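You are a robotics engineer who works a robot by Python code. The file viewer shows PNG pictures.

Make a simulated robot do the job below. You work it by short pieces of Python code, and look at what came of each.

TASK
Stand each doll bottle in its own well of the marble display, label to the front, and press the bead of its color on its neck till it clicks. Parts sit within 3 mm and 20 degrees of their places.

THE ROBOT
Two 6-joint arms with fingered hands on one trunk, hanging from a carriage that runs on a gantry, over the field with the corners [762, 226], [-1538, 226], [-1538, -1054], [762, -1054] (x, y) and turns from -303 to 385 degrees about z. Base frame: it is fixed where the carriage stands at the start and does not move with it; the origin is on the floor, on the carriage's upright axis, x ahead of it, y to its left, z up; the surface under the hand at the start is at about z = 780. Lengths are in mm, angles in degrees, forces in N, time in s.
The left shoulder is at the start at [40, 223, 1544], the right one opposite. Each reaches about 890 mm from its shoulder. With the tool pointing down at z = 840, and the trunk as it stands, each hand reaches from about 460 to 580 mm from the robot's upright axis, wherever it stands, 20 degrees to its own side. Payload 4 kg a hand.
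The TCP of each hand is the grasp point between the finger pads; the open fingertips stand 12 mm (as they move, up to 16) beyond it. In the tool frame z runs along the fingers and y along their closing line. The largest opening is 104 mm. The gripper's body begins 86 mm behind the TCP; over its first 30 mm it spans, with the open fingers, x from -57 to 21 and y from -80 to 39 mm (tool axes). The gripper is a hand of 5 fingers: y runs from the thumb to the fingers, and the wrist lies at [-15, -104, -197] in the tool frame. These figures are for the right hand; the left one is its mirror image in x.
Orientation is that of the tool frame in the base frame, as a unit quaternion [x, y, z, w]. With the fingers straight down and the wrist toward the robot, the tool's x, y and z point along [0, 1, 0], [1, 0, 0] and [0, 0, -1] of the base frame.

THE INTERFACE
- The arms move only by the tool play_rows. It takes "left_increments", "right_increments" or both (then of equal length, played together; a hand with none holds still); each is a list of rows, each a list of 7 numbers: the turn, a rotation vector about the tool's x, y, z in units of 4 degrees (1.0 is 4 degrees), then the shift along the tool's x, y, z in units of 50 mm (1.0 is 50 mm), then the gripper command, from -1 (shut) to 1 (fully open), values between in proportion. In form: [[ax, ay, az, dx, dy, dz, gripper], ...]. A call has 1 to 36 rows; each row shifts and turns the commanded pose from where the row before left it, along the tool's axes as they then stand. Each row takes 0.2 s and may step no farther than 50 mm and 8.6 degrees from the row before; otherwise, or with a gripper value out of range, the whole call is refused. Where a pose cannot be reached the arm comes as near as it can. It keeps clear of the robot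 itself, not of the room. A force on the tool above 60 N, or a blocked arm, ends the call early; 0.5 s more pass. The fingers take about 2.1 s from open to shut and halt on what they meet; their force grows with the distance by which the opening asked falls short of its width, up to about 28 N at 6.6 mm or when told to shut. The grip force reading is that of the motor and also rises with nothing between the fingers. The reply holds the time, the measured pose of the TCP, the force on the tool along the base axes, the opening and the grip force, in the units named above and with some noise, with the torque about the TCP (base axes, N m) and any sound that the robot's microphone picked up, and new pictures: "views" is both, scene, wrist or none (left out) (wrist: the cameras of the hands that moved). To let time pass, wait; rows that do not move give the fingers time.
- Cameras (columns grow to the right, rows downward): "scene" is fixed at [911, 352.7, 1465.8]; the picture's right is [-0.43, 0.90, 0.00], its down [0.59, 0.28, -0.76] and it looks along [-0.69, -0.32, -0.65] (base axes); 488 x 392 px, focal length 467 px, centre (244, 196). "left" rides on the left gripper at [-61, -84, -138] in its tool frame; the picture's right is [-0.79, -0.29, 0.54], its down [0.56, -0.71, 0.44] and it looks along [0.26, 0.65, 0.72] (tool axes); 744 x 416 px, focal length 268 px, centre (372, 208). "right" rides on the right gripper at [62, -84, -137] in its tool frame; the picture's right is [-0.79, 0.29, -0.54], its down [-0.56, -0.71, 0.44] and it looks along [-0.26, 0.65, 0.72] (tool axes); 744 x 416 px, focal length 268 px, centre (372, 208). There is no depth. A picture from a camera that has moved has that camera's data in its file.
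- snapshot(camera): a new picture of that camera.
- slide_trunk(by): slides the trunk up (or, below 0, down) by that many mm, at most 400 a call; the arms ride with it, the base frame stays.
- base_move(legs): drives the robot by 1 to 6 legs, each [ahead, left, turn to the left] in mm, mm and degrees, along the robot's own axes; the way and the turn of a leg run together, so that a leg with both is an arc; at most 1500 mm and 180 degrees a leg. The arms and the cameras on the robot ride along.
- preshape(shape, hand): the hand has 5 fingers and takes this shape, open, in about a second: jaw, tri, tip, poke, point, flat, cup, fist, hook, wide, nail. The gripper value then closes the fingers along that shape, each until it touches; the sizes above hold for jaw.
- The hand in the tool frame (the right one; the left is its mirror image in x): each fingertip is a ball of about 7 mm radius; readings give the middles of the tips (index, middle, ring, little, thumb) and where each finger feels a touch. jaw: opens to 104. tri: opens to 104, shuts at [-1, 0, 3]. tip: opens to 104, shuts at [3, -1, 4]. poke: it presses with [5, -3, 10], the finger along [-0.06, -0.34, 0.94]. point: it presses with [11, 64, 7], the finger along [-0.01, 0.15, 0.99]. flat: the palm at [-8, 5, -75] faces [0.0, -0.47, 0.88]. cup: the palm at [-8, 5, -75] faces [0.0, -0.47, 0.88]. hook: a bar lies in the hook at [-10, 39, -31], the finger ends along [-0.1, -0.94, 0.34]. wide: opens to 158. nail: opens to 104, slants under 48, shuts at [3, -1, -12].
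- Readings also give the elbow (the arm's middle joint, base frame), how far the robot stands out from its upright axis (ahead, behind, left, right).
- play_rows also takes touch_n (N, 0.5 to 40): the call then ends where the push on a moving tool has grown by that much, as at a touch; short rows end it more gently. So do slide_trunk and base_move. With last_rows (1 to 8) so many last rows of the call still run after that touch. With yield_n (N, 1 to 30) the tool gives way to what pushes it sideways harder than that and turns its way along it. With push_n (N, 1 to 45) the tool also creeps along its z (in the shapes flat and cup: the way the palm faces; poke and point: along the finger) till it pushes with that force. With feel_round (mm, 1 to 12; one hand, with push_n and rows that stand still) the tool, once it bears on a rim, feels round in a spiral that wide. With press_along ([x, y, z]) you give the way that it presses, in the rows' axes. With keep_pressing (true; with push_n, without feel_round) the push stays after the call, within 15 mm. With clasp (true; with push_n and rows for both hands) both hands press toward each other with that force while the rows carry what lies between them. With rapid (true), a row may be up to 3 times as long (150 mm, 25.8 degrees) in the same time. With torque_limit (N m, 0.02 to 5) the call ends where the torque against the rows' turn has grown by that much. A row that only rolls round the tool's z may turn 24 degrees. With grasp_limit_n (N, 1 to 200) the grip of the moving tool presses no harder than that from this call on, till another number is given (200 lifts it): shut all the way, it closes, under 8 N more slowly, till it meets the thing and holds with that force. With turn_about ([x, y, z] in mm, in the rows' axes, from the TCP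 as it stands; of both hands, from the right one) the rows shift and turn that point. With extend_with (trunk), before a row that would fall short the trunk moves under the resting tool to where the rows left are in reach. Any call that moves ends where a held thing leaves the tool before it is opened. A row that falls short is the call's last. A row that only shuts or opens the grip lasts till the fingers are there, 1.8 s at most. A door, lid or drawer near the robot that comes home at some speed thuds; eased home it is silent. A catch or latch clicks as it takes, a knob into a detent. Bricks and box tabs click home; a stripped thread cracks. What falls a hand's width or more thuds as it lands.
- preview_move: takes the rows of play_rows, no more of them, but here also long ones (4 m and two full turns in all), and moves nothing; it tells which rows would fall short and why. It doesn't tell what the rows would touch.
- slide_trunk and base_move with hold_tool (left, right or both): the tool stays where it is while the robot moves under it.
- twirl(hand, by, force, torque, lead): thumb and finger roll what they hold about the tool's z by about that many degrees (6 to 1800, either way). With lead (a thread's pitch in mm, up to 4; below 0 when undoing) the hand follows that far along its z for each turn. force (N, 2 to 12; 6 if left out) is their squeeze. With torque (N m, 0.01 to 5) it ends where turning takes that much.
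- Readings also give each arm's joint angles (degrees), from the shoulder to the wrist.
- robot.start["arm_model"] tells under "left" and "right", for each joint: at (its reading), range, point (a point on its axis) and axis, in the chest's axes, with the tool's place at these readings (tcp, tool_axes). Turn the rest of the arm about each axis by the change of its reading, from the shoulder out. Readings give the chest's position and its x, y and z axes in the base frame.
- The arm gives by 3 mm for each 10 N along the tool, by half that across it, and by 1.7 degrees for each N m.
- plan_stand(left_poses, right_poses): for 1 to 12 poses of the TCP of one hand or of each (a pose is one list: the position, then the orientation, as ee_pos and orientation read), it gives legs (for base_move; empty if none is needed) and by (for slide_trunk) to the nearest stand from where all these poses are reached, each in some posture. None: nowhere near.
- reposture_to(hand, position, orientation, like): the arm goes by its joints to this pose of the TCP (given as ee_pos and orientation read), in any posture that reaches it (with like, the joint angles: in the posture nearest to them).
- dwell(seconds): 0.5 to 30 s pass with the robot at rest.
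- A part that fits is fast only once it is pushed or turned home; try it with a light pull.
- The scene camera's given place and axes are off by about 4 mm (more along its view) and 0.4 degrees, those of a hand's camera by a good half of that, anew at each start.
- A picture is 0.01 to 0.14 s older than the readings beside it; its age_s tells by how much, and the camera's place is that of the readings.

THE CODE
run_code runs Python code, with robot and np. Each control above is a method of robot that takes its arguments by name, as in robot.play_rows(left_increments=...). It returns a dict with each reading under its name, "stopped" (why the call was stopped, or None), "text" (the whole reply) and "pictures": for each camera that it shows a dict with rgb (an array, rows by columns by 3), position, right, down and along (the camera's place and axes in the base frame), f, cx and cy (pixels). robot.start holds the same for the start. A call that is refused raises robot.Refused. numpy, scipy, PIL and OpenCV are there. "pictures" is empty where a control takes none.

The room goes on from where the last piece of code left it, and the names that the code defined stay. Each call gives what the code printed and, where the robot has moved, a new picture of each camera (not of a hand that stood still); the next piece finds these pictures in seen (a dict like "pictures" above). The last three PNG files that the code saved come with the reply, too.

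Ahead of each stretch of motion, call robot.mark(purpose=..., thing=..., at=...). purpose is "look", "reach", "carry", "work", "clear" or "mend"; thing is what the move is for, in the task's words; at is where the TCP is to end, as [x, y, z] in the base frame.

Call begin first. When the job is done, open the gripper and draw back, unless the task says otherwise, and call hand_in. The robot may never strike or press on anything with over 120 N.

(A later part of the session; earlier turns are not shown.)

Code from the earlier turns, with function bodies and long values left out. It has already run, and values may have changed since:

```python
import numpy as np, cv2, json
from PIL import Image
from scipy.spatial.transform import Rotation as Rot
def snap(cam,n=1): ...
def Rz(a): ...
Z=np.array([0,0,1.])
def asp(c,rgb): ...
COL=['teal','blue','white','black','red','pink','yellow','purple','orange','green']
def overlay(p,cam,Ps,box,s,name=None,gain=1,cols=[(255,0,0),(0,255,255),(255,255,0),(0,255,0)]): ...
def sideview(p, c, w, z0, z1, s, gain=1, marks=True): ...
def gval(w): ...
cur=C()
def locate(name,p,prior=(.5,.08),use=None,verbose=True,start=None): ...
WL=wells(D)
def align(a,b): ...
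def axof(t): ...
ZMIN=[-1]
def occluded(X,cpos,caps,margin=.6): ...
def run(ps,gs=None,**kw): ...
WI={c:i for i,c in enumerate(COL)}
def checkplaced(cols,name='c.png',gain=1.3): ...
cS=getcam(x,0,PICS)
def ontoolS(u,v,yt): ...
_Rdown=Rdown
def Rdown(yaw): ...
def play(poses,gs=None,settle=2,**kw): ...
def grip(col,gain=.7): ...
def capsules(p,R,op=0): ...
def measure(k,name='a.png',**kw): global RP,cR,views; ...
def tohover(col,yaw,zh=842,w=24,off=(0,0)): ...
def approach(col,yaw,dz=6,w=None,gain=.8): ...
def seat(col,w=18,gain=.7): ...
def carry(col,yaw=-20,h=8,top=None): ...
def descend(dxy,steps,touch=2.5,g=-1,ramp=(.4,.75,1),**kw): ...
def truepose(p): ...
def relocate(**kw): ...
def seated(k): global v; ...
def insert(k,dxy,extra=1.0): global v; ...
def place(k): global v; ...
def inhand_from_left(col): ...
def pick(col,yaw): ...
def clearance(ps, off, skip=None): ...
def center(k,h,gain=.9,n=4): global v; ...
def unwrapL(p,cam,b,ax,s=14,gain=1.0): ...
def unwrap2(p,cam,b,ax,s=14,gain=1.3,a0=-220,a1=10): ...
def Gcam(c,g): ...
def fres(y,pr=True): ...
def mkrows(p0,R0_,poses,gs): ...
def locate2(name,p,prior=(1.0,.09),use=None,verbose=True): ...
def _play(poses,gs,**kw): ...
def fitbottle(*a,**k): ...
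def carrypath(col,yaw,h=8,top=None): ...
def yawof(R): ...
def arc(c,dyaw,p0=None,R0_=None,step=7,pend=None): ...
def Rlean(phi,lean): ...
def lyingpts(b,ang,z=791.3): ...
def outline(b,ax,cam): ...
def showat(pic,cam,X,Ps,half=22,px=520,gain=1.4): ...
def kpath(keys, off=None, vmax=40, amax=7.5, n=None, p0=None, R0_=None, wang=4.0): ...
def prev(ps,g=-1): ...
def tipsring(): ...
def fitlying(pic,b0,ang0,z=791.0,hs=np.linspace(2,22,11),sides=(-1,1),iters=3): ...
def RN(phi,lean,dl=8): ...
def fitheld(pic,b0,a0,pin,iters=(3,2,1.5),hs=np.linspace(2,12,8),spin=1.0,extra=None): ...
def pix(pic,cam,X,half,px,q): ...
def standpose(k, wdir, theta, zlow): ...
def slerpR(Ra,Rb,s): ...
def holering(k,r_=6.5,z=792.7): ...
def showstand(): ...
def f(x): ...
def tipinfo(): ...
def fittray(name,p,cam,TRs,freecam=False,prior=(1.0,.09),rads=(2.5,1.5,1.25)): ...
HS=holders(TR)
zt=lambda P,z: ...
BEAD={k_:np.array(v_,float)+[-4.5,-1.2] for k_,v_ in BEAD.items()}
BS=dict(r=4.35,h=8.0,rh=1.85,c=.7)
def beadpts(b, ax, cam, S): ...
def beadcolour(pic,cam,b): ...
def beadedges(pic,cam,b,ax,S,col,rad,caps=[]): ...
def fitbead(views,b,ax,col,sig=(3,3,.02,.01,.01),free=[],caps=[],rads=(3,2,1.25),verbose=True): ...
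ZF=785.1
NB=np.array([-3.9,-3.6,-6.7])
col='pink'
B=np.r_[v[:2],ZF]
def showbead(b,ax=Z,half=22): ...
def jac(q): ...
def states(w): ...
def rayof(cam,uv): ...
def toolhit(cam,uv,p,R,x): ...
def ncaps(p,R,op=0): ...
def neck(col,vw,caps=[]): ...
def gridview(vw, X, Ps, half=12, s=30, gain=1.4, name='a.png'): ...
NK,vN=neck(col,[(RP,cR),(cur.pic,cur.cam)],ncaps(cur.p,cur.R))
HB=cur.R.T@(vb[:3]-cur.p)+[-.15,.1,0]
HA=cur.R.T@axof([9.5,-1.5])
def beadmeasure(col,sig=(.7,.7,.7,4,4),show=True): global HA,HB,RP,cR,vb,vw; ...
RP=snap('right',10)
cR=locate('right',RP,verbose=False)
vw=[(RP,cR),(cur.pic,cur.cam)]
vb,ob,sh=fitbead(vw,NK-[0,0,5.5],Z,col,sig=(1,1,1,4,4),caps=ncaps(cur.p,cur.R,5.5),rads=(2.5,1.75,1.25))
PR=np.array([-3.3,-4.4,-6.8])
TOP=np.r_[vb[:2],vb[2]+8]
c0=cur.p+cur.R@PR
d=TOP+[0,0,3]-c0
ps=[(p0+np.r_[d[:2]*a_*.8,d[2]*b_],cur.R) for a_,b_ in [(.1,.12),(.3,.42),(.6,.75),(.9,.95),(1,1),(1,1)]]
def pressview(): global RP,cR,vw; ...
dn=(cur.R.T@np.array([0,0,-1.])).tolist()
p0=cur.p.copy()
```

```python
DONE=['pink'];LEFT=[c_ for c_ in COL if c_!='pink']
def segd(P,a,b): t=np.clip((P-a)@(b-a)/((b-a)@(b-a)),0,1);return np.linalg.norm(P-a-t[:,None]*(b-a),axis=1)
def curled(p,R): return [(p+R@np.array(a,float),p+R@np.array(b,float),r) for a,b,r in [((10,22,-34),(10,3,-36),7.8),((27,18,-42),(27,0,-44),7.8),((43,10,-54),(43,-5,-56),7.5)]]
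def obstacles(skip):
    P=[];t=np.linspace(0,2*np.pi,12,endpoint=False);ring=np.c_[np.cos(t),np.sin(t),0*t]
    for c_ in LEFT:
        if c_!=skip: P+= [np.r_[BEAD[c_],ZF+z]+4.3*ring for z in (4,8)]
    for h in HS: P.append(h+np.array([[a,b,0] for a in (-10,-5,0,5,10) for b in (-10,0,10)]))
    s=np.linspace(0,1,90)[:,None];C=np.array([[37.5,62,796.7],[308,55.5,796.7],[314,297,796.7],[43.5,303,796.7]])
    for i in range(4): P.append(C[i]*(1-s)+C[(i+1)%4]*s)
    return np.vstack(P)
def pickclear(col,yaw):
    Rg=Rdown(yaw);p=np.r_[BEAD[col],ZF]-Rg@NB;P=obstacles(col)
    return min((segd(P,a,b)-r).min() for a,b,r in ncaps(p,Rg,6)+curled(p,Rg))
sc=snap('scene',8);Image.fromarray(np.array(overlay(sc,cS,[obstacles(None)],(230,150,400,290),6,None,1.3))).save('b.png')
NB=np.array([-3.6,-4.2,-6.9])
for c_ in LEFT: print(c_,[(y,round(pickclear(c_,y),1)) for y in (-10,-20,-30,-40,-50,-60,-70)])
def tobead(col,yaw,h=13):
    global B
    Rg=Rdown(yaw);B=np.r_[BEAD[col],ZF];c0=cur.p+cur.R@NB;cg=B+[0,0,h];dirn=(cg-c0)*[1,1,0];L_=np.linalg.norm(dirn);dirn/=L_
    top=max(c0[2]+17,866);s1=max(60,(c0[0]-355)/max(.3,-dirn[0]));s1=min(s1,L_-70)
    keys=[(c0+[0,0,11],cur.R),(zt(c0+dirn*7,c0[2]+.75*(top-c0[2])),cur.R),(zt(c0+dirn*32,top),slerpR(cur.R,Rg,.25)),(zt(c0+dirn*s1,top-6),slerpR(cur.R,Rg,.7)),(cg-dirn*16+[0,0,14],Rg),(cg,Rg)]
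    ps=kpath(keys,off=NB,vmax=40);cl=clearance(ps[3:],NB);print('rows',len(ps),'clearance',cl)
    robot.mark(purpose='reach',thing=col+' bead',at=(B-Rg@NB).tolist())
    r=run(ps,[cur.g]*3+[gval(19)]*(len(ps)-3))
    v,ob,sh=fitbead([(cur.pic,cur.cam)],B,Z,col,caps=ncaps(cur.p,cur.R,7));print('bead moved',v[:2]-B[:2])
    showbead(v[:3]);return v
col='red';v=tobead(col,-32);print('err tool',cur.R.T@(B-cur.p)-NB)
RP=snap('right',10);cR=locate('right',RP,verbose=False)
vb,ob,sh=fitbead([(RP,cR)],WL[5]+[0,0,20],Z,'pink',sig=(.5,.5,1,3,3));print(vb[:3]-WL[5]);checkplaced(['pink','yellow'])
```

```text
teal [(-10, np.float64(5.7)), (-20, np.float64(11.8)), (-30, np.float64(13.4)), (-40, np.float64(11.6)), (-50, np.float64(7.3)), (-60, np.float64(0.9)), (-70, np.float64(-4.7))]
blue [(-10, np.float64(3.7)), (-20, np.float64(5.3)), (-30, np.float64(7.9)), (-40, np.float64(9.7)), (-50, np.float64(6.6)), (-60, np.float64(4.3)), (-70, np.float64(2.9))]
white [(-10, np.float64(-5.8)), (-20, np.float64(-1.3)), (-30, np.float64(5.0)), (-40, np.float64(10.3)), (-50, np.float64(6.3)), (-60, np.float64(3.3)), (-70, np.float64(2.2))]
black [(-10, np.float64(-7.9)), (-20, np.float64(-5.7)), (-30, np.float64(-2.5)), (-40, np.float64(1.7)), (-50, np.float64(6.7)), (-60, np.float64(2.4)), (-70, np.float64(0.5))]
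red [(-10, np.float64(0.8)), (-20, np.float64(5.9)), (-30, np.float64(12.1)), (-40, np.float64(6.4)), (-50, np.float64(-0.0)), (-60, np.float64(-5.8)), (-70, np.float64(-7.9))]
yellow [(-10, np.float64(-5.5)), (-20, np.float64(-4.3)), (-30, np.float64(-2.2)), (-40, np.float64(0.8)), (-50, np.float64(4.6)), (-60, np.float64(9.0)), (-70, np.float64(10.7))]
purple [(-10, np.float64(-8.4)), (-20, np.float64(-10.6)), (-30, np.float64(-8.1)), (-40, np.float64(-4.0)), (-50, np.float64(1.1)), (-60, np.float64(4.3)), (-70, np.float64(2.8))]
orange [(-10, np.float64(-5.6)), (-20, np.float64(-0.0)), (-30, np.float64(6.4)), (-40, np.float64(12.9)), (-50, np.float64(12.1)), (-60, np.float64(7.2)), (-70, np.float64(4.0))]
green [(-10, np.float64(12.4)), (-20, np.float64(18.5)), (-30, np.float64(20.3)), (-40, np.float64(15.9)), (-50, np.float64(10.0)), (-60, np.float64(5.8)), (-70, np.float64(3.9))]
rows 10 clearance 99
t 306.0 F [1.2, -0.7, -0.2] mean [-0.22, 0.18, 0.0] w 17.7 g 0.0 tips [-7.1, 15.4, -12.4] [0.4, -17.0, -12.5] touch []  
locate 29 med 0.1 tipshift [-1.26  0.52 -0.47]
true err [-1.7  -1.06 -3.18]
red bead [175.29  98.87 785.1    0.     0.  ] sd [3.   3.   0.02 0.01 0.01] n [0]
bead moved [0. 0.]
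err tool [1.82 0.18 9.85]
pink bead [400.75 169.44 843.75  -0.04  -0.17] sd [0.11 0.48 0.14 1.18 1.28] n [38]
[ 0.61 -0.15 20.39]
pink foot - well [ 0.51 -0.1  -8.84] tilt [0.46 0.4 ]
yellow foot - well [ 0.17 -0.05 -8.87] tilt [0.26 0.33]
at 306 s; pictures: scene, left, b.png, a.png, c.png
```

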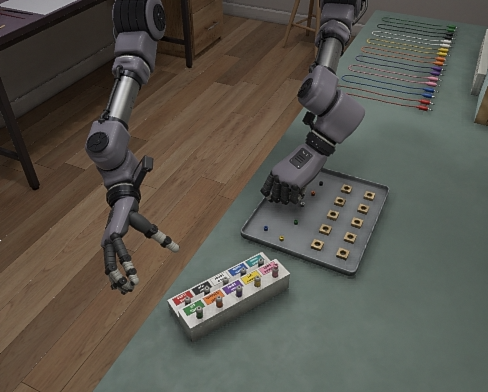

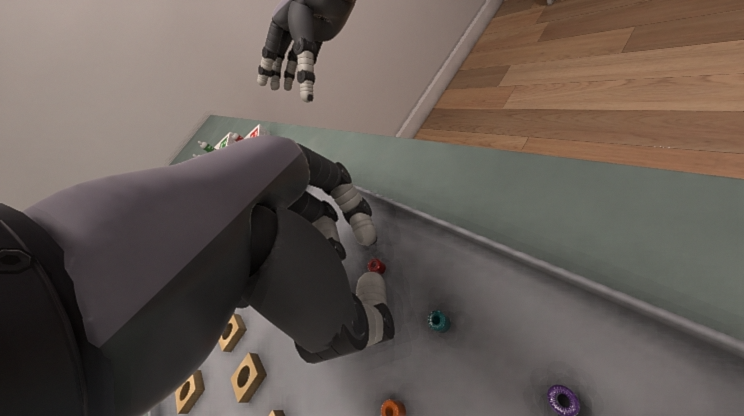

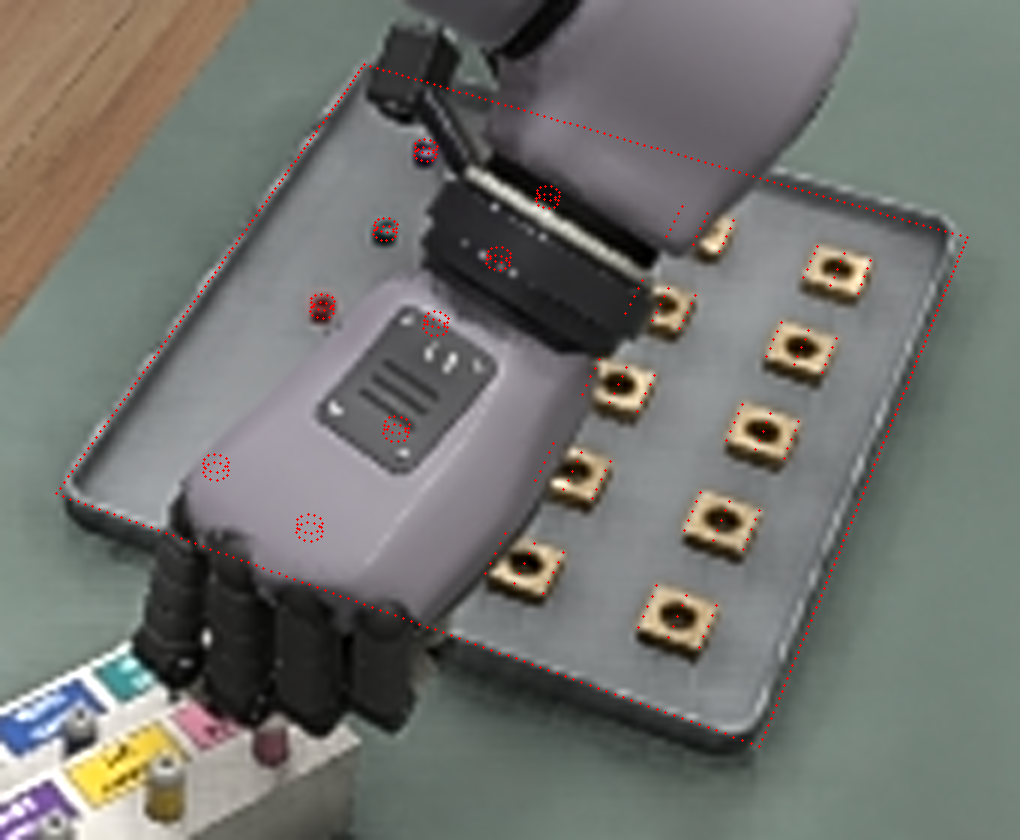

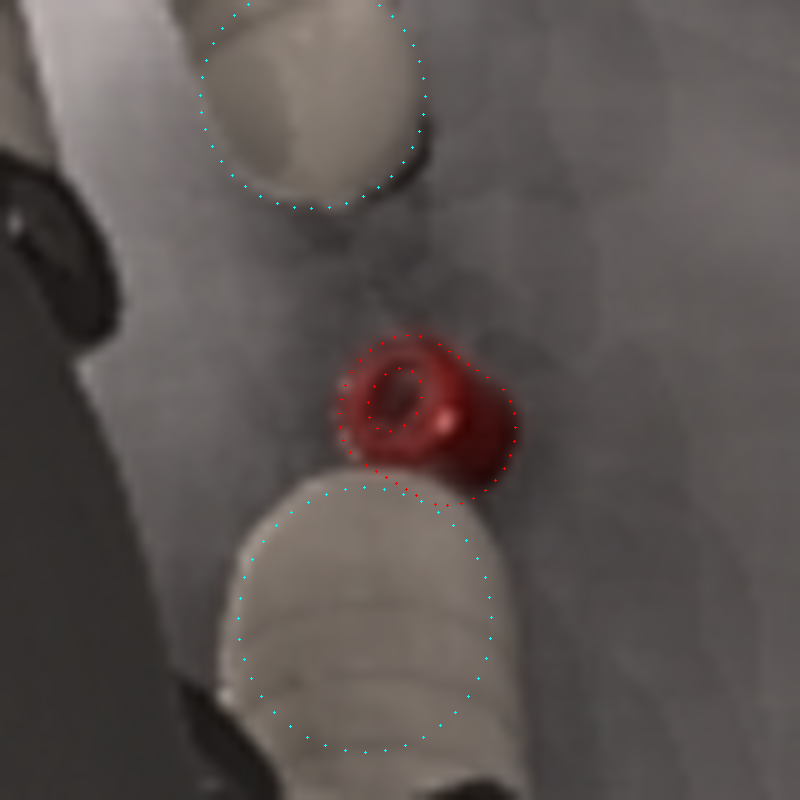

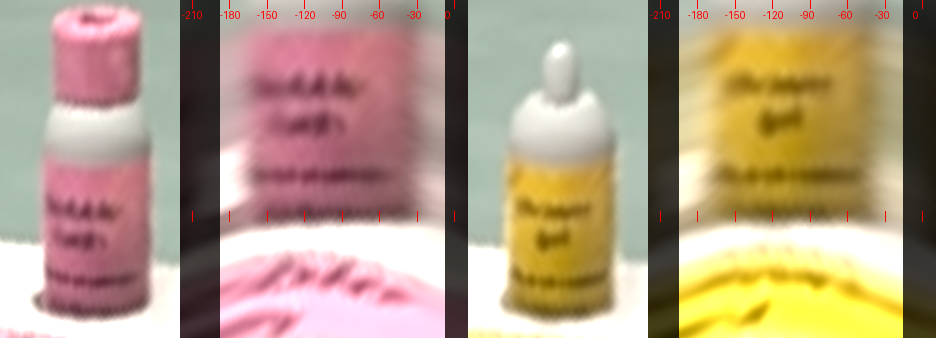

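```python
P,T,N,K=beadpts(B,Z,cur.cam,BS);print(occluded(P,cur.cam[0],ncaps(cur.p,cur.R,7),.3).sum(),len(P))
v,ob,sh=fitbead([(cur.pic,cur.cam)],B,Z,col)
print(cur.pic['rgb'].dtype,cur.pic['rgb'][260:275,370:385].mean((0,1)))
```

```text
50 50
red bead [175.51  98.73 785.1    0.    -0.  ] sd [0.07 0.06 0.02 0.01 0.01] n [43]
float64 [66.22 33.78 32.25]
at 306 s; pictures: none, as the robot has not moved
```

```python
def pickbead(col,gain=.7):
    global B
    ZMIN[0]=0
    v,ob,sh=fitbead([(cur.pic,cur.cam)],B,Z,col,caps=ncaps(cur.p,cur.R,7));B=np.r_[v[:2],ZF]
    e=B-(cur.p+cur.R@NB);dep=-e[2]+1.6;tail=[1,.8,.7,.6,.5];n=int(np.ceil((dep-sum(tail))/2.4));st=[(dep-sum(tail))/n]*n+tail
    r=descend(e[:2]*gain,st,touch=1.8,g=cur.g,ramp=(.45,.85,1));tipinfo()
    v,ob,sh=fitbead([(cur.pic,cur.cam)],B,Z,col,caps=ncaps(cur.p,cur.R,7));e=cur.R.T@(v[:3]-cur.p)-NB;print('err tool',e)
    if not(abs(e[0])<1.3 and abs(e[1])<2.6 and e[2]<1.0): showbead(v[:3]);return False
    return shutbead()
def shutbead():
    p0=cur.p.copy();dn=(cur.R.T@np.array([0,0,-1.])).tolist()
    r=play([(cur.p,cur.R)]*2,[-1]*2,push_n=2.0,press_along=dn,grasp_limit_n=5);relocate();print('moved',cur.p-p0);tipinfo();showbead(B)
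    return r['left_grasp_force']>3 and r['left_grip_width']>2.5
ok=pickbead(col);print(ok)
```

```text
red bead [175.51  98.8  785.1    0.    -0.  ] sd [0.07 0.07 0.02 0.01 0.01] n [40]
t 308.1 F [-0.5, 0.0, 1.3] mean None w 17.7 g 0.1 tips [-7.1, 15.4, -12.4] [0.4, -17.0, -12.5] touch [[-2.9, -15.9, -4.7]] STOP:stopped in row 8 (left hand): the force on the tool changed by as much as was asked; the commanded pose now lies on the row's line, as far along as the tool got 
locate 40 med 0.14 tipshift [-0.34  0.66  0.93]
moved [ 0.75  2.04 -8.11]
index [-7.1, 15.4, -12.4] [186.5  88.1 794.5]
thumb [0.4, -17.0, -12.5] [163.1 111.5 792.3]
touch4 [-2.9, -15.9, -4.7] [162.7 107.8 784.6]
red bead [175.52  98.45 785.1    0.    -0.  ] sd [0.07 0.06 0.02 0.01 0.01] n [44]
err tool [-0.59  1.62  1.85]
False
at 308 s; pictures: scene, left, a.png
```

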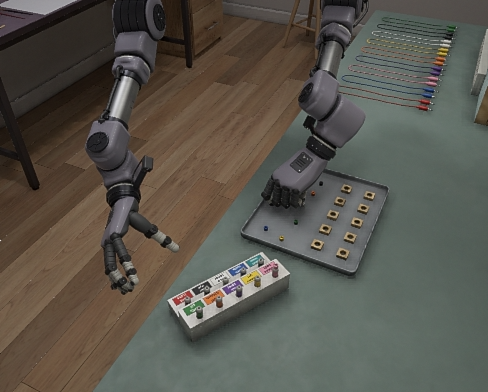

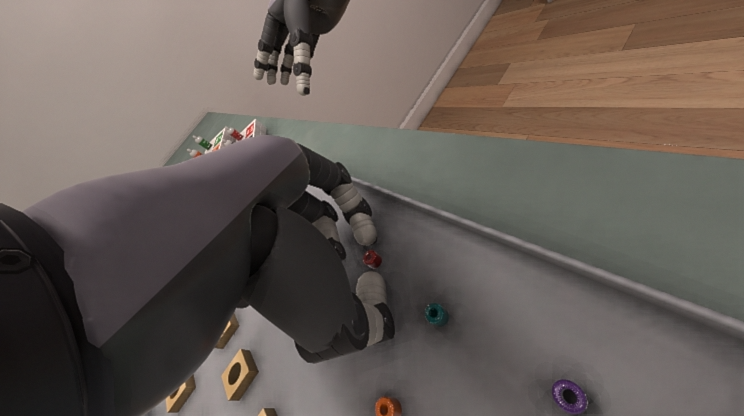

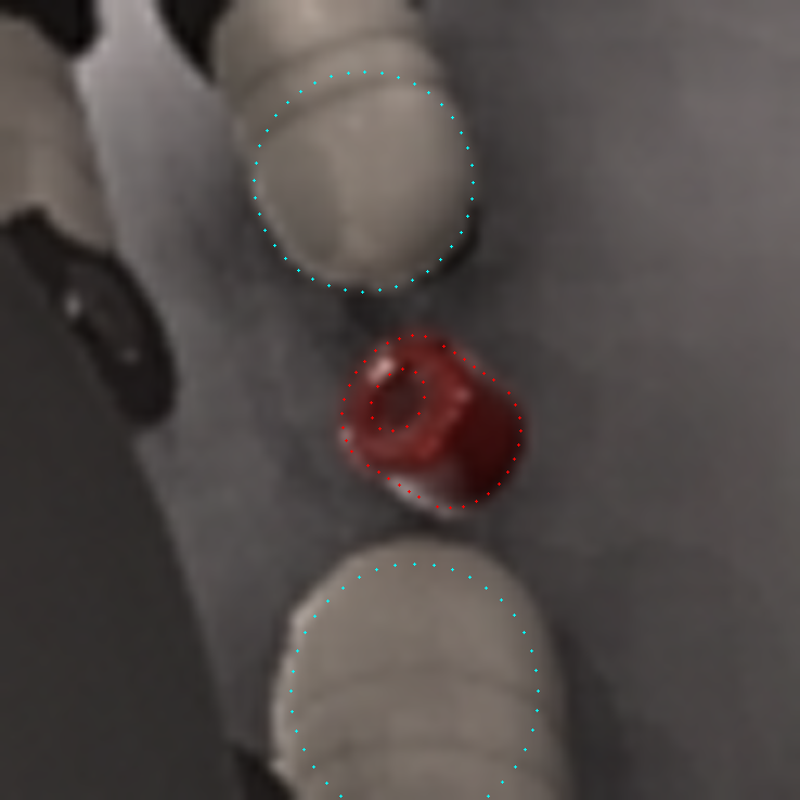

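```python
def RB(yaw): return slerpR(_Rdown(yaw),Rdown(yaw),.45)
TH_=np.array([-1,-17,-6.]);c0=cur.p+cur.R@TH_;Rn=RB(yawof(cur.R));p0=cur.p.copy();dn=(cur.R.T@np.array([0,0,-1.])).tolist()
ps=[(c0-slerpR(cur.R,Rn,f_)@TH_,slerpR(cur.R,Rn,f_)) for f_ in (.6,1,1,1,1)]
r=play(ps,[cur.g]*3+[-1]*2,push_n=2.0,press_along=dn,grasp_limit_n=5);relocate();print('moved',cur.p-p0);tipinfo();showbead(B)
```

```text
t 310.2 F [-1.0, -0.1, 0.7] mean [0.03, 0.05, 1.43] w 5.0 g 3.1 tips [-7.8, 7.3, -11.8] [-0.6, -11.6, -14.2] touch [[-6.8, 2.3, -12.9], [-4.4, -6.9, -11.6]]  
locate 89 med 0.14 tipshift [-1.12  0.25 -0.7 ]
moved [ 0.46  1.36 -2.39]
index [-7.8, 7.3, -11.8] [180.1  92.7 790.7]
thumb [-0.6, -11.6, -14.2] [167.9 108.9 792.5]
touch0 [-6.8, 2.3, -12.9] [176.4  96.2 791.7]
touch4 [-4.4, -6.9, -11.6] [169.9 103.1 790.1]
at 310 s; pictures: scene, left, a.png
```

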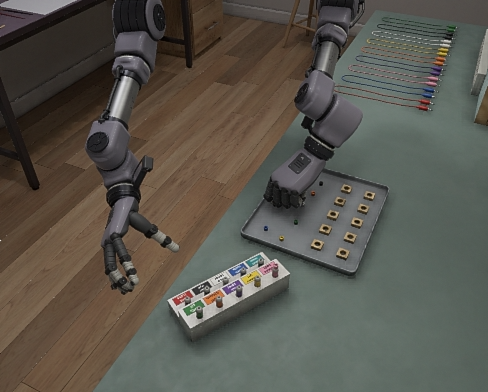

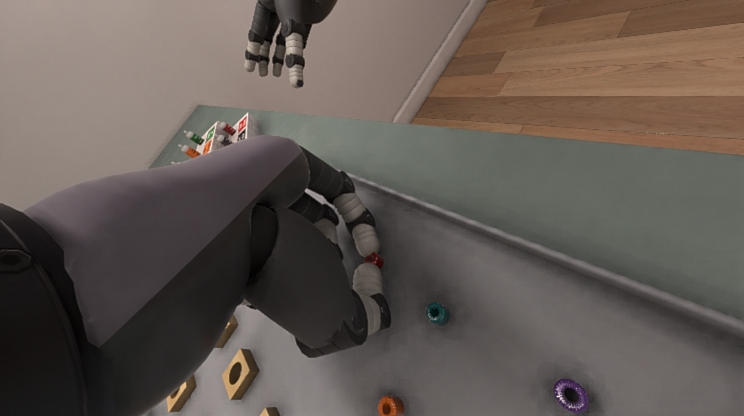

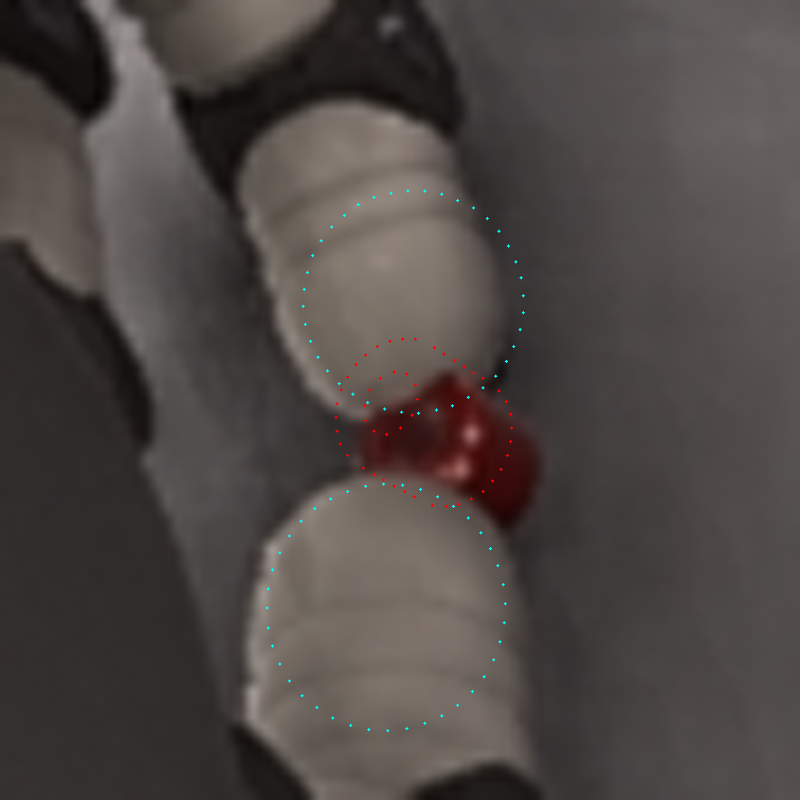

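```python
robot.mark(purpose='mend',thing='red bead, centre the pinch',at=(B-cur.R@NB).tolist())
r=play([(cur.p+[0,0,1.2],cur.R)]*2,gval(17),settle=0);relocate();ZMIN[0]=0
v,ob,sh=fitbead([(cur.pic,cur.cam)],B+cur.R@[-1.5,-1.5,0],Z,col,caps=ncaps(cur.p,cur.R,6),rads=(4,3,2,1.25));B=np.r_[v[:2],ZF];showbead(B);tipinfo()
print('err tool',cur.R.T@(B-cur.p)-NB)
```

```text
t 311.1 F [0.1, -0.2, 0.1] mean None w 10.4 g 0.0 tips [-7.2, 10.2, -12.2] [0.0, -14.9, -14.5] touch [[-5.4, -11.0, -6.3]]  
locate 90 med 0.13 tipshift [-1.17  0.24 -0.79]
red bead [172.83 100.07 785.04   0.    -0.  ] sd [0.08 0.06 0.02 0.01 0.01] n [42]
index [-7.2, 10.2, -12.2] [183.1  91.7 791.4]
thumb [0.0, -14.9, -14.5] [165.5 111.1 792.9]
touch4 [-5.4, -11.0, -6.3] [166.2 104.4 784.8]
err tool [-2.06 -1.46 -0.44]
at 311 s; pictures: scene, left, a.png
```

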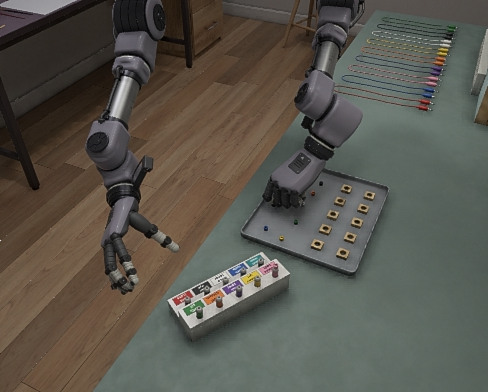

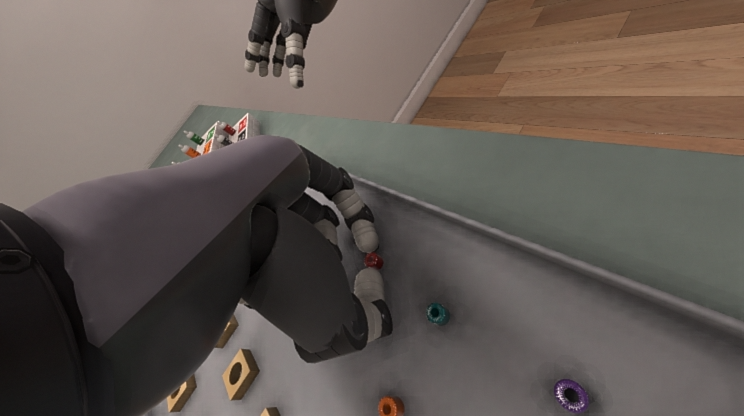

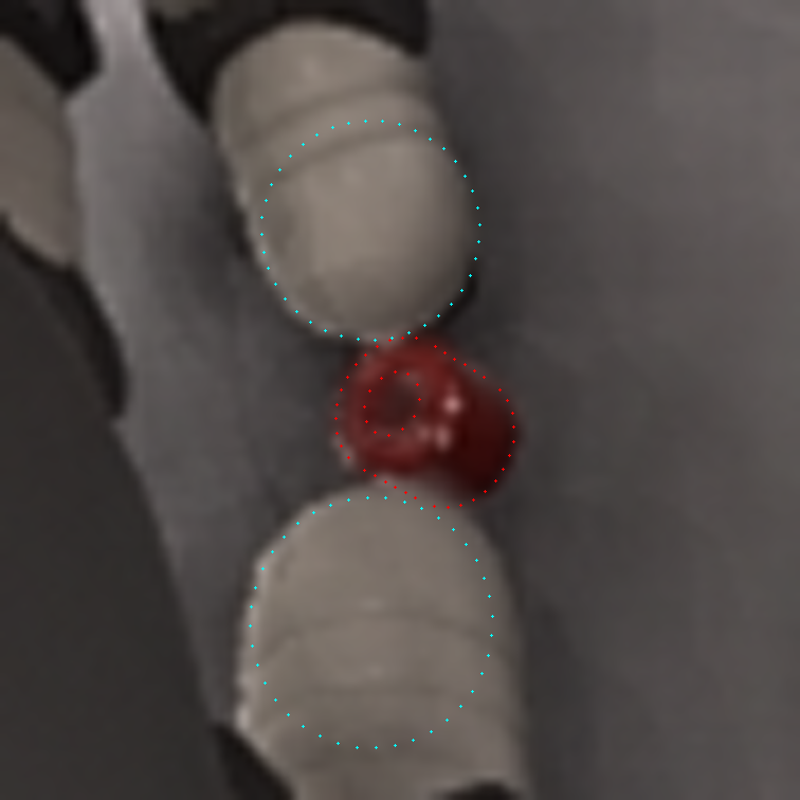

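```python
d=cur.R@np.array([-2.1,-.7,0]);d[2]=0;p0=cur.p.copy()
r=play([(p0+[0,0,.7],cur.R),(p0+d*.5+[0,0,.9],cur.R),(p0+d*.9+[0,0,.6],cur.R),(p0+d+[0,0,0],cur.R)],gval(17),touch_n=2);relocate()
v,ob,sh=fitbead([(cur.pic,cur.cam)],B,Z,col,caps=ncaps(cur.p,cur.R,6));B=np.r_[v[:2],ZF];e=cur.R.T@(B-cur.p)-NB;print('err tool',e);tipinfo()
if abs(e[0])<.9 and abs(e[1])<2.6 and e[2]<.8: print(shutbead())
else: showbead(B)
```

```text
t 312.4 F [1.2, -0.8, 0.1] mean None w 17.5 g 0.0 tips [-7.3, 14.8, -12.5] [0.1, -16.5, -13.3] touch []  
locate 91 med 0.16 tipshift [-1.38  0.58 -0.39]
red bead [172.67  99.9  785.1    0.    -0.  ] sd [0.08 0.06 0.02 0.01 0.01] n [44]
err tool [-0.08 -0.01  0.57]
index [-7.3, 14.8, -12.5] [184.4  88.1 792.8]
thumb [0.1, -16.5, -13.3] [161.8 111.  792.6]
t 314.6 F [0.0, -0.4, 0.6] mean [-0.54, -0.3, 2.3] w 5.1 g 4.9 tips [-7.9, 5.8, -12.5] [0.0, -10.8, -13.7] touch [[-4.5, 2.2, -12.4], [-2.1, -6.4, -12.2]]  
locate 93 med 0.14 tipshift [-0.17  0.96 -0.32]
moved [ 0.51  0.64 -1.88]
index [-7.9, 5.8, -12.5] [177.   93.  790.6]
thumb [0.0, -10.8, -13.7] [167.1 108.5 791.3]
touch0 [-4.5, 2.2, -12.4] [175.7  97.8 790.4]
touch4 [-2.1, -6.4, -12.2] [169.7 104.4 789.9]
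True
at 315 s; pictures: scene, left, a.png
```

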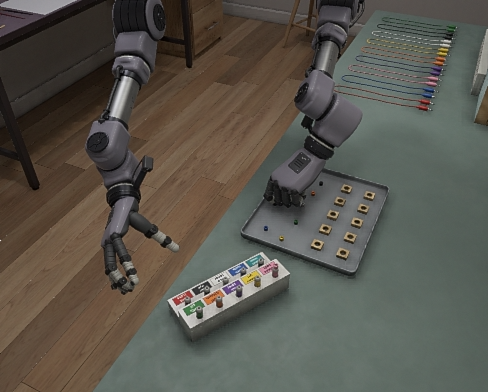

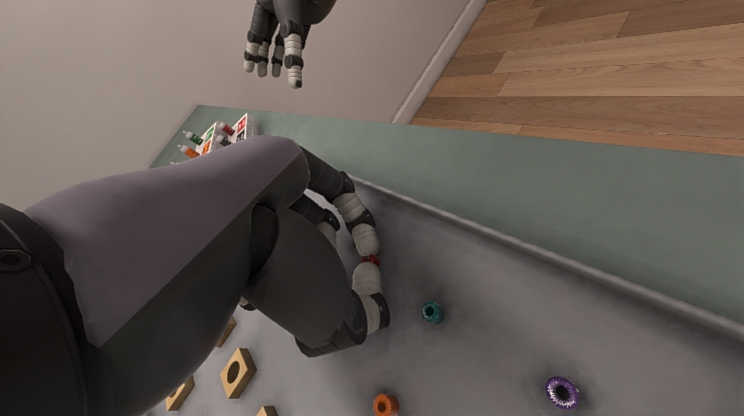

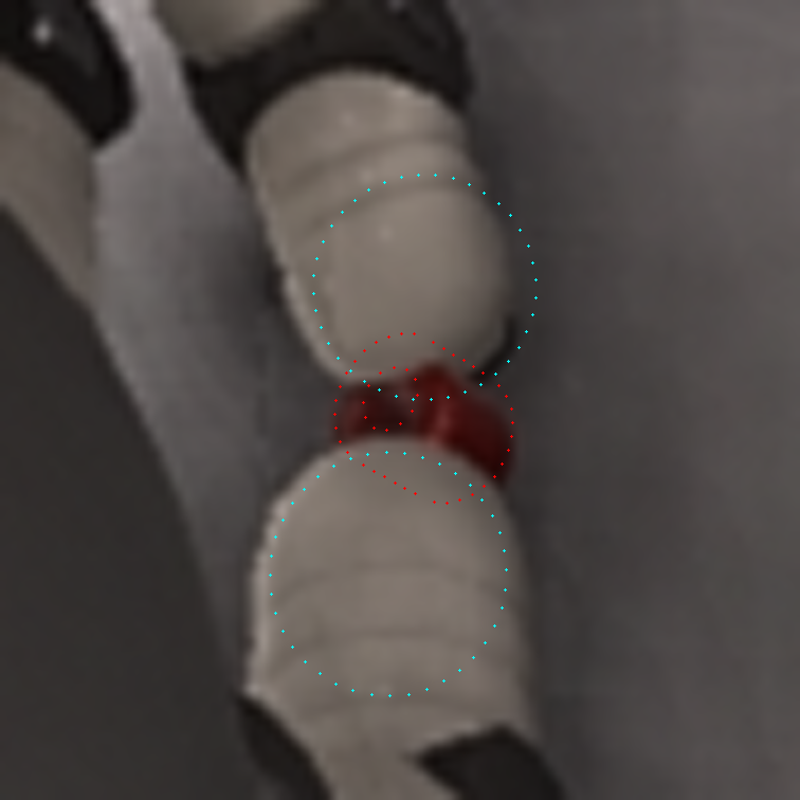

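```python
HB0=np.array([-3.4,-5.0,-7.3]);HA0=np.array([.04,.09,-1]);HA0/=np.linalg.norm(HA0)
def carrybead(col,yaw,h=7):
    global HB,HA,NK,vN,RP,cR
    k=WI[col];HB=HB0.copy();HA=HA0.copy();Rg=Rdown(yaw);bt=WL[k]+[0,0,26+h];b0=cur.p+cur.R@HB
    dirn=(bt-b0)*[1,1,0];L_=np.linalg.norm(dirn);dirn/=L_;top=860 if k<5 else 868
    s1=min(max(70,(350-b0[0])/dirn[0]),L_-45)
    keys=[(b0+[0,0,13],cur.R),(zt(b0+dirn*10,812),slerpR(cur.R,Rg,.12)),(zt(b0+dirn*s1,top-3),Rg),(zt(bt-dirn*26,top),Rg),(zt(bt-dirn*4,bt[2]+.45*(top-bt[2])),Rg),(bt,Rg)]
    ps=kpath(keys,off=HB,vmax=38);print('rows',len(ps))
    robot.mark(purpose='carry',thing=col+' bead to the neck of its bottle',at=(WL[k]+[0,0,21.5]-Rg@HB).tolist())
    r=run(ps,-1)
    RP=snap('right',10);cR=locate('right',RP,verbose=False)
    NK,vN=neck(col,[(RP,cR),(cur.pic,cur.cam)],ncaps(cur.p,cur.R));ZMIN[0]=0
    return beadmeasure(col,sig=(1,1,1,6,6))
def beadmeasure(col,sig=(.7,.7,.7,4,4),show=True):
    global RP,cR,vw,vb,HB,HA
    ZMIN[0]=0;RP=snap('right',12);cR=locate('right',RP,verbose=False);vw=[(RP,cR),(cur.pic,cur.cam)];b=cur.p+cur.R@HB
    vb,ob,sh=fitbead(vw,b,cur.R@HA,col,sig=sig,caps=ncaps(cur.p,cur.R),rads=(2.5,1.75,1.25))
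    print('bead - neck',vb[:3]-NK,'hand says',b-NK,'in tool',cur.R.T@(vb[:3]-cur.p),np.degrees(cur.R.T@axof(vb[3:5]))[:2])
    if show: gridview(vw,(NK+vb[:3])/2+[0,0,1],lambda c_,i:[beadpts(vb[:3],axof(vb[3:5]),c_,BS)[0],outline(vN[:3],axof(vN[3:5]),c_),ob[i][0][ob[i][2]]],half=13,s=28)
    return vb
carrybead(col,-33)
Image.fromarray(sideview(asp(cR,RP['rgb']),WL[WI[col]],60,800,900,8,1.5,True)).save('b.png')
```

```text
rows 16
t 318.3 F [-0.3, 0.2, -0.3] mean [0.06, -0.23, 0.11] w 5.0 g 4.8 tips [-7.9, 5.8, -12.5] [0.0, -10.8, -13.7] touch [[-4.8, 1.8, -13.2], [-2.0, -5.8, -12.5]]  
locate 73 med 0.17 tipshift [0.71 1.18 0.73]
true err [ 0.13 -1.84  0.19]
neck tip - well [ 0.17  0.54 25.76] tilt [-0.06  0.54] n [48, 26]
red bead [509.49  53.81 835.91   5.98   1.45] sd [0.27 0.15 0.12 2.68 1.6 ] n [16, 23]
bead - neck [-0.12 -2.39  6.88] hand says [-0.01 -2.36  7.45] in tool [-3.48 -5.11 -6.74] [4.37 8.04]
at 318 s; pictures: scene, left, a.png, b.png
```

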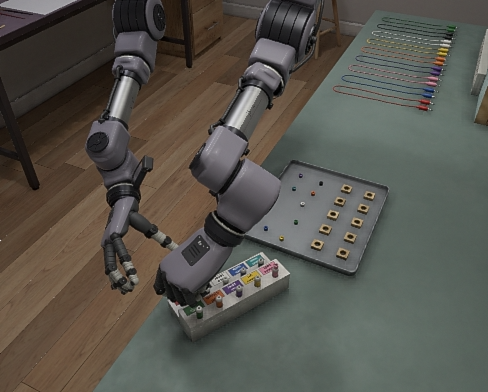

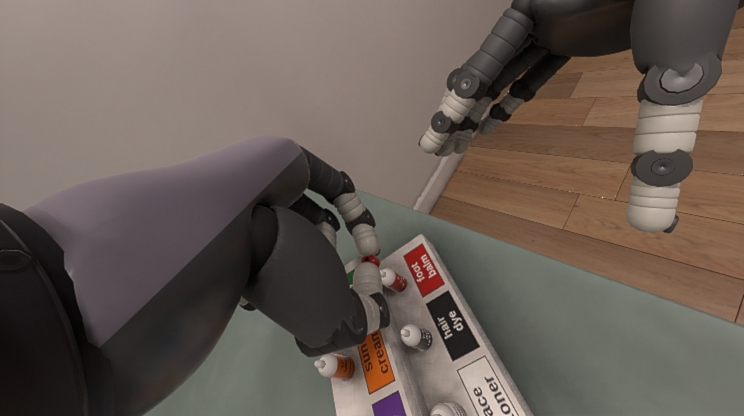

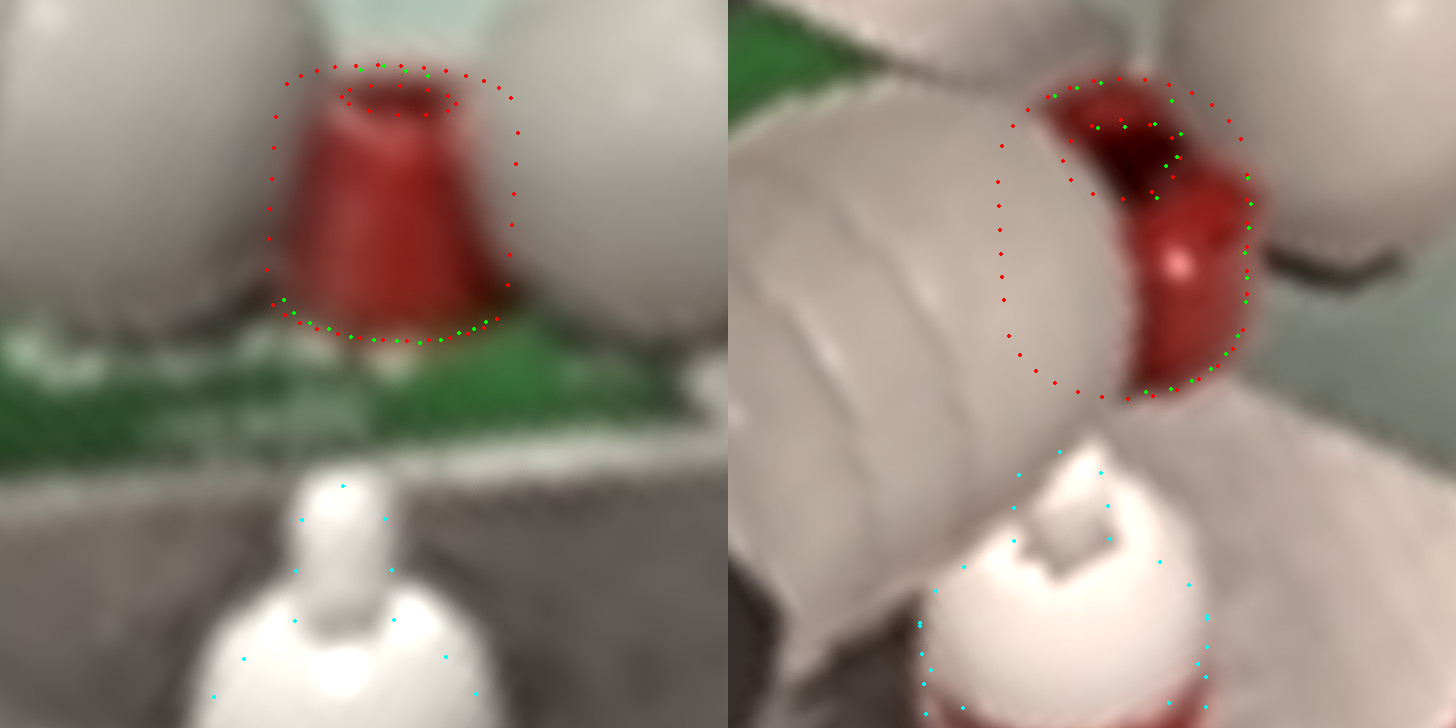

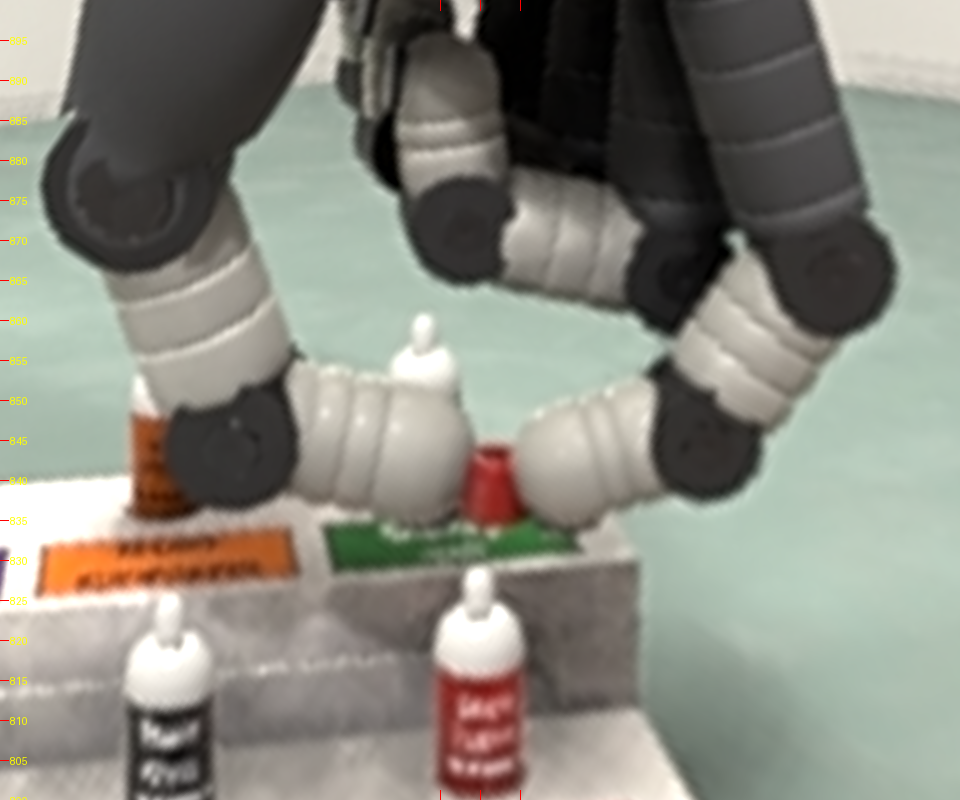

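```python
def centerbead(col,yaw=None,h=1.5,gain=.7,level=0.):
    global HB,HA
    HB=.75*(cur.R.T@(vb[:3]-cur.p))+.25*HB;HA=.6*(cur.R.T@axof(vb[3:5]))+.4*HA;HA/=np.linalg.norm(HA)
    Rn=cur.R if yaw is None else Rz(yaw-yawof(cur.R))@cur.R
    if level: Rn=Rot.from_rotvec(Rot.from_matrix(align(Rn@HA,Z)).as_rotvec()*level).as_matrix()@Rn
    b=cur.p+cur.R@HB;d=NK+[0,0,h]-b;d[:2]*=gain
    ps=kpath([(b+d*[.85,.85,.5],slerpR(cur.R,Rn,.85)),(b+d,Rn)],off=HB,n=5 if yaw is None else 6);t_=prev(ps);assert t_.startswith('every'),t_
    r=play(ps,-1,touch_n=2.2);relocate();print(r['left_joint angles']);return beadmeasure(col)
centerbead(col,-42,h=1.8)
def sv(col,name='b.png'): Image.fromarray(sideview(asp(cR,RP['rgb']),WL[WI[col]],60,WL[WI[col]][2]-3,WL[WI[col]][2]+80,8,1.5,True)).save(name)
sv(col)
```

```text
t 319.8 F [-0.8, -0.2, 0.4] mean None w 5.0 g 5.0 tips [-7.9, 5.8, -12.5] [0.0, -10.8, -13.7] touch [[-5.3, 1.8, -13.0], [-2.2, -6.6, -12.8]]  
locate 71 med 0.14 tipshift [-0.3  -0.04 -0.21]
[32.4, -7.9, 0.0, 42.3, 30.5, -50.4, -63.9]
red bead [510.13  55.34 829.6    6.6    1.56] sd [0.2  0.16 0.12 2.17 1.78] n [20, 19]
bead - neck [ 0.52 -0.86  0.58] hand says [ 0.27 -0.58  0.85] in tool [-3.5  -4.73 -6.58] [5.7  7.66]
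at 320 s; pictures: scene, left, a.png, b.png
```

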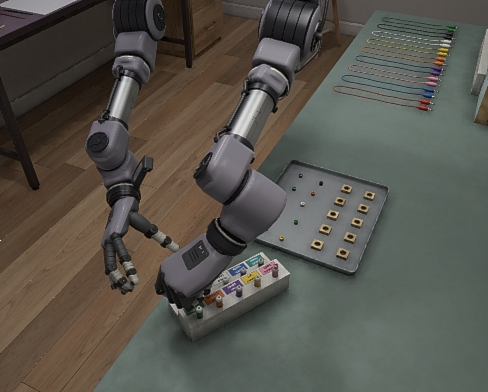

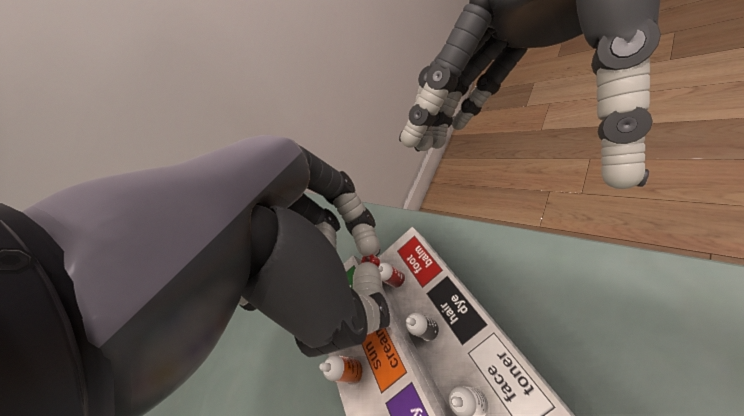

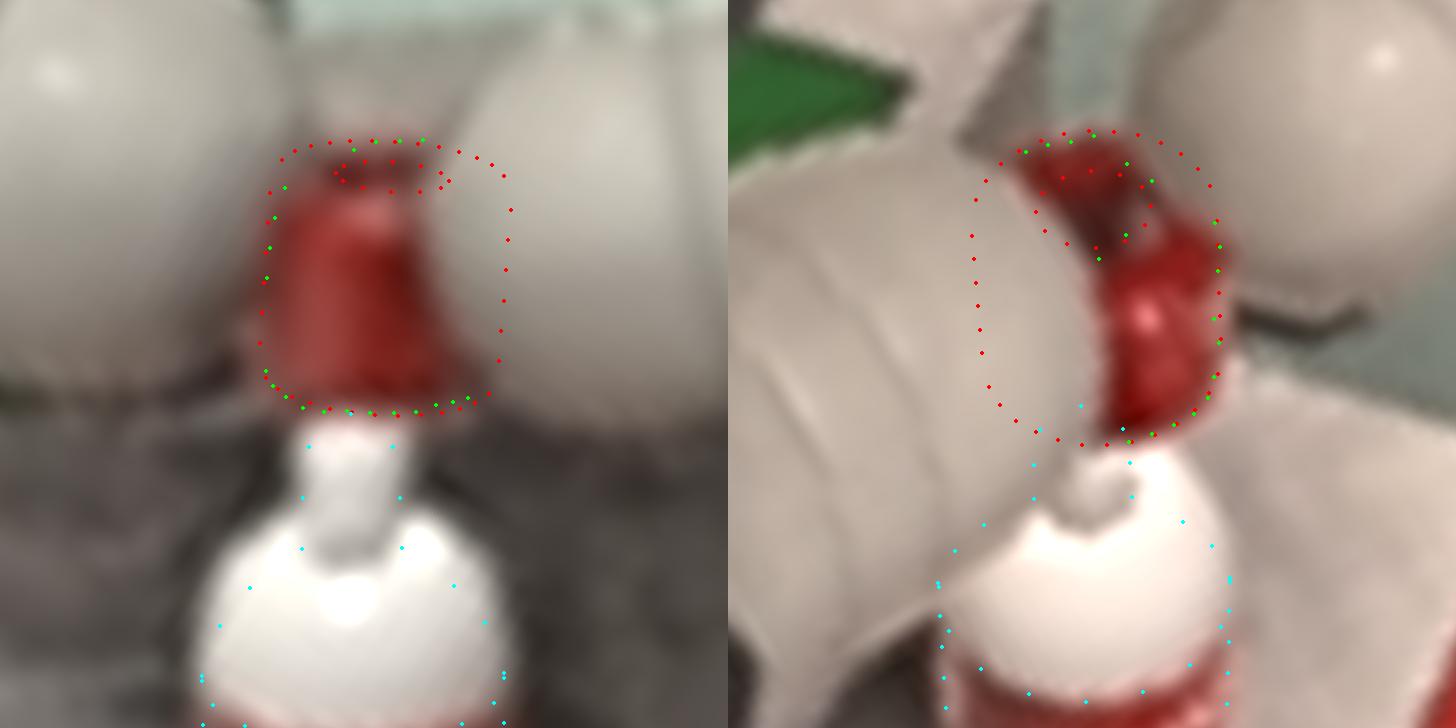

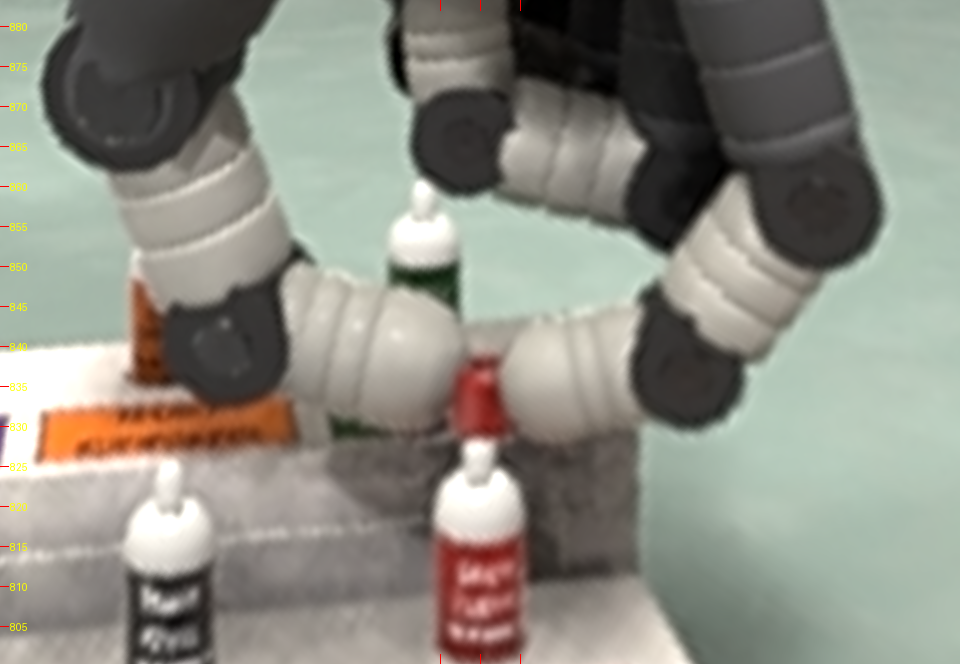

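```python
def slideon(col,depth=4.0):
    b=.6*vb[:3]+.4*(cur.p+cur.R@HB);e=NK-b;dep=depth-e[2];n=int(np.ceil((dep-.9)/.9));st=[.35,.55]+[(dep-.9)/n]*n
    r=descend(e[:2]*.75,st,touch=2.5,ramp=(.55,.9,1));return beadmeasure(col,sig=(.7,.7,1.2,4,4))
slideon(col);sv(col)
```

```text
t 321.4 F [0.0, 0.7, 0.1] mean None w 5.0 g 4.9 tips [-7.9, 5.8, -12.5] [0.0, -10.8, -13.7] touch [[-4.9, 2.4, -11.6], [-2.4, -6.1, -12.2]]  
locate 72 med 0.17 tipshift [ 0.23 -0.08  1.44]
moved [-1.34  0.61 -5.18]
red bead [508.61  56.06 824.56   9.31   0.94] sd [0.21 0.17 0.13 2.14 1.92] n [19, 18]
bead - neck [-1.   -0.14 -4.47] hand says [-1.07  0.04 -4.32] in tool [-3.54 -4.93 -6.73] [ 6.99 10.03]
at 322 s; pictures: scene, left, a.png, b.png
```

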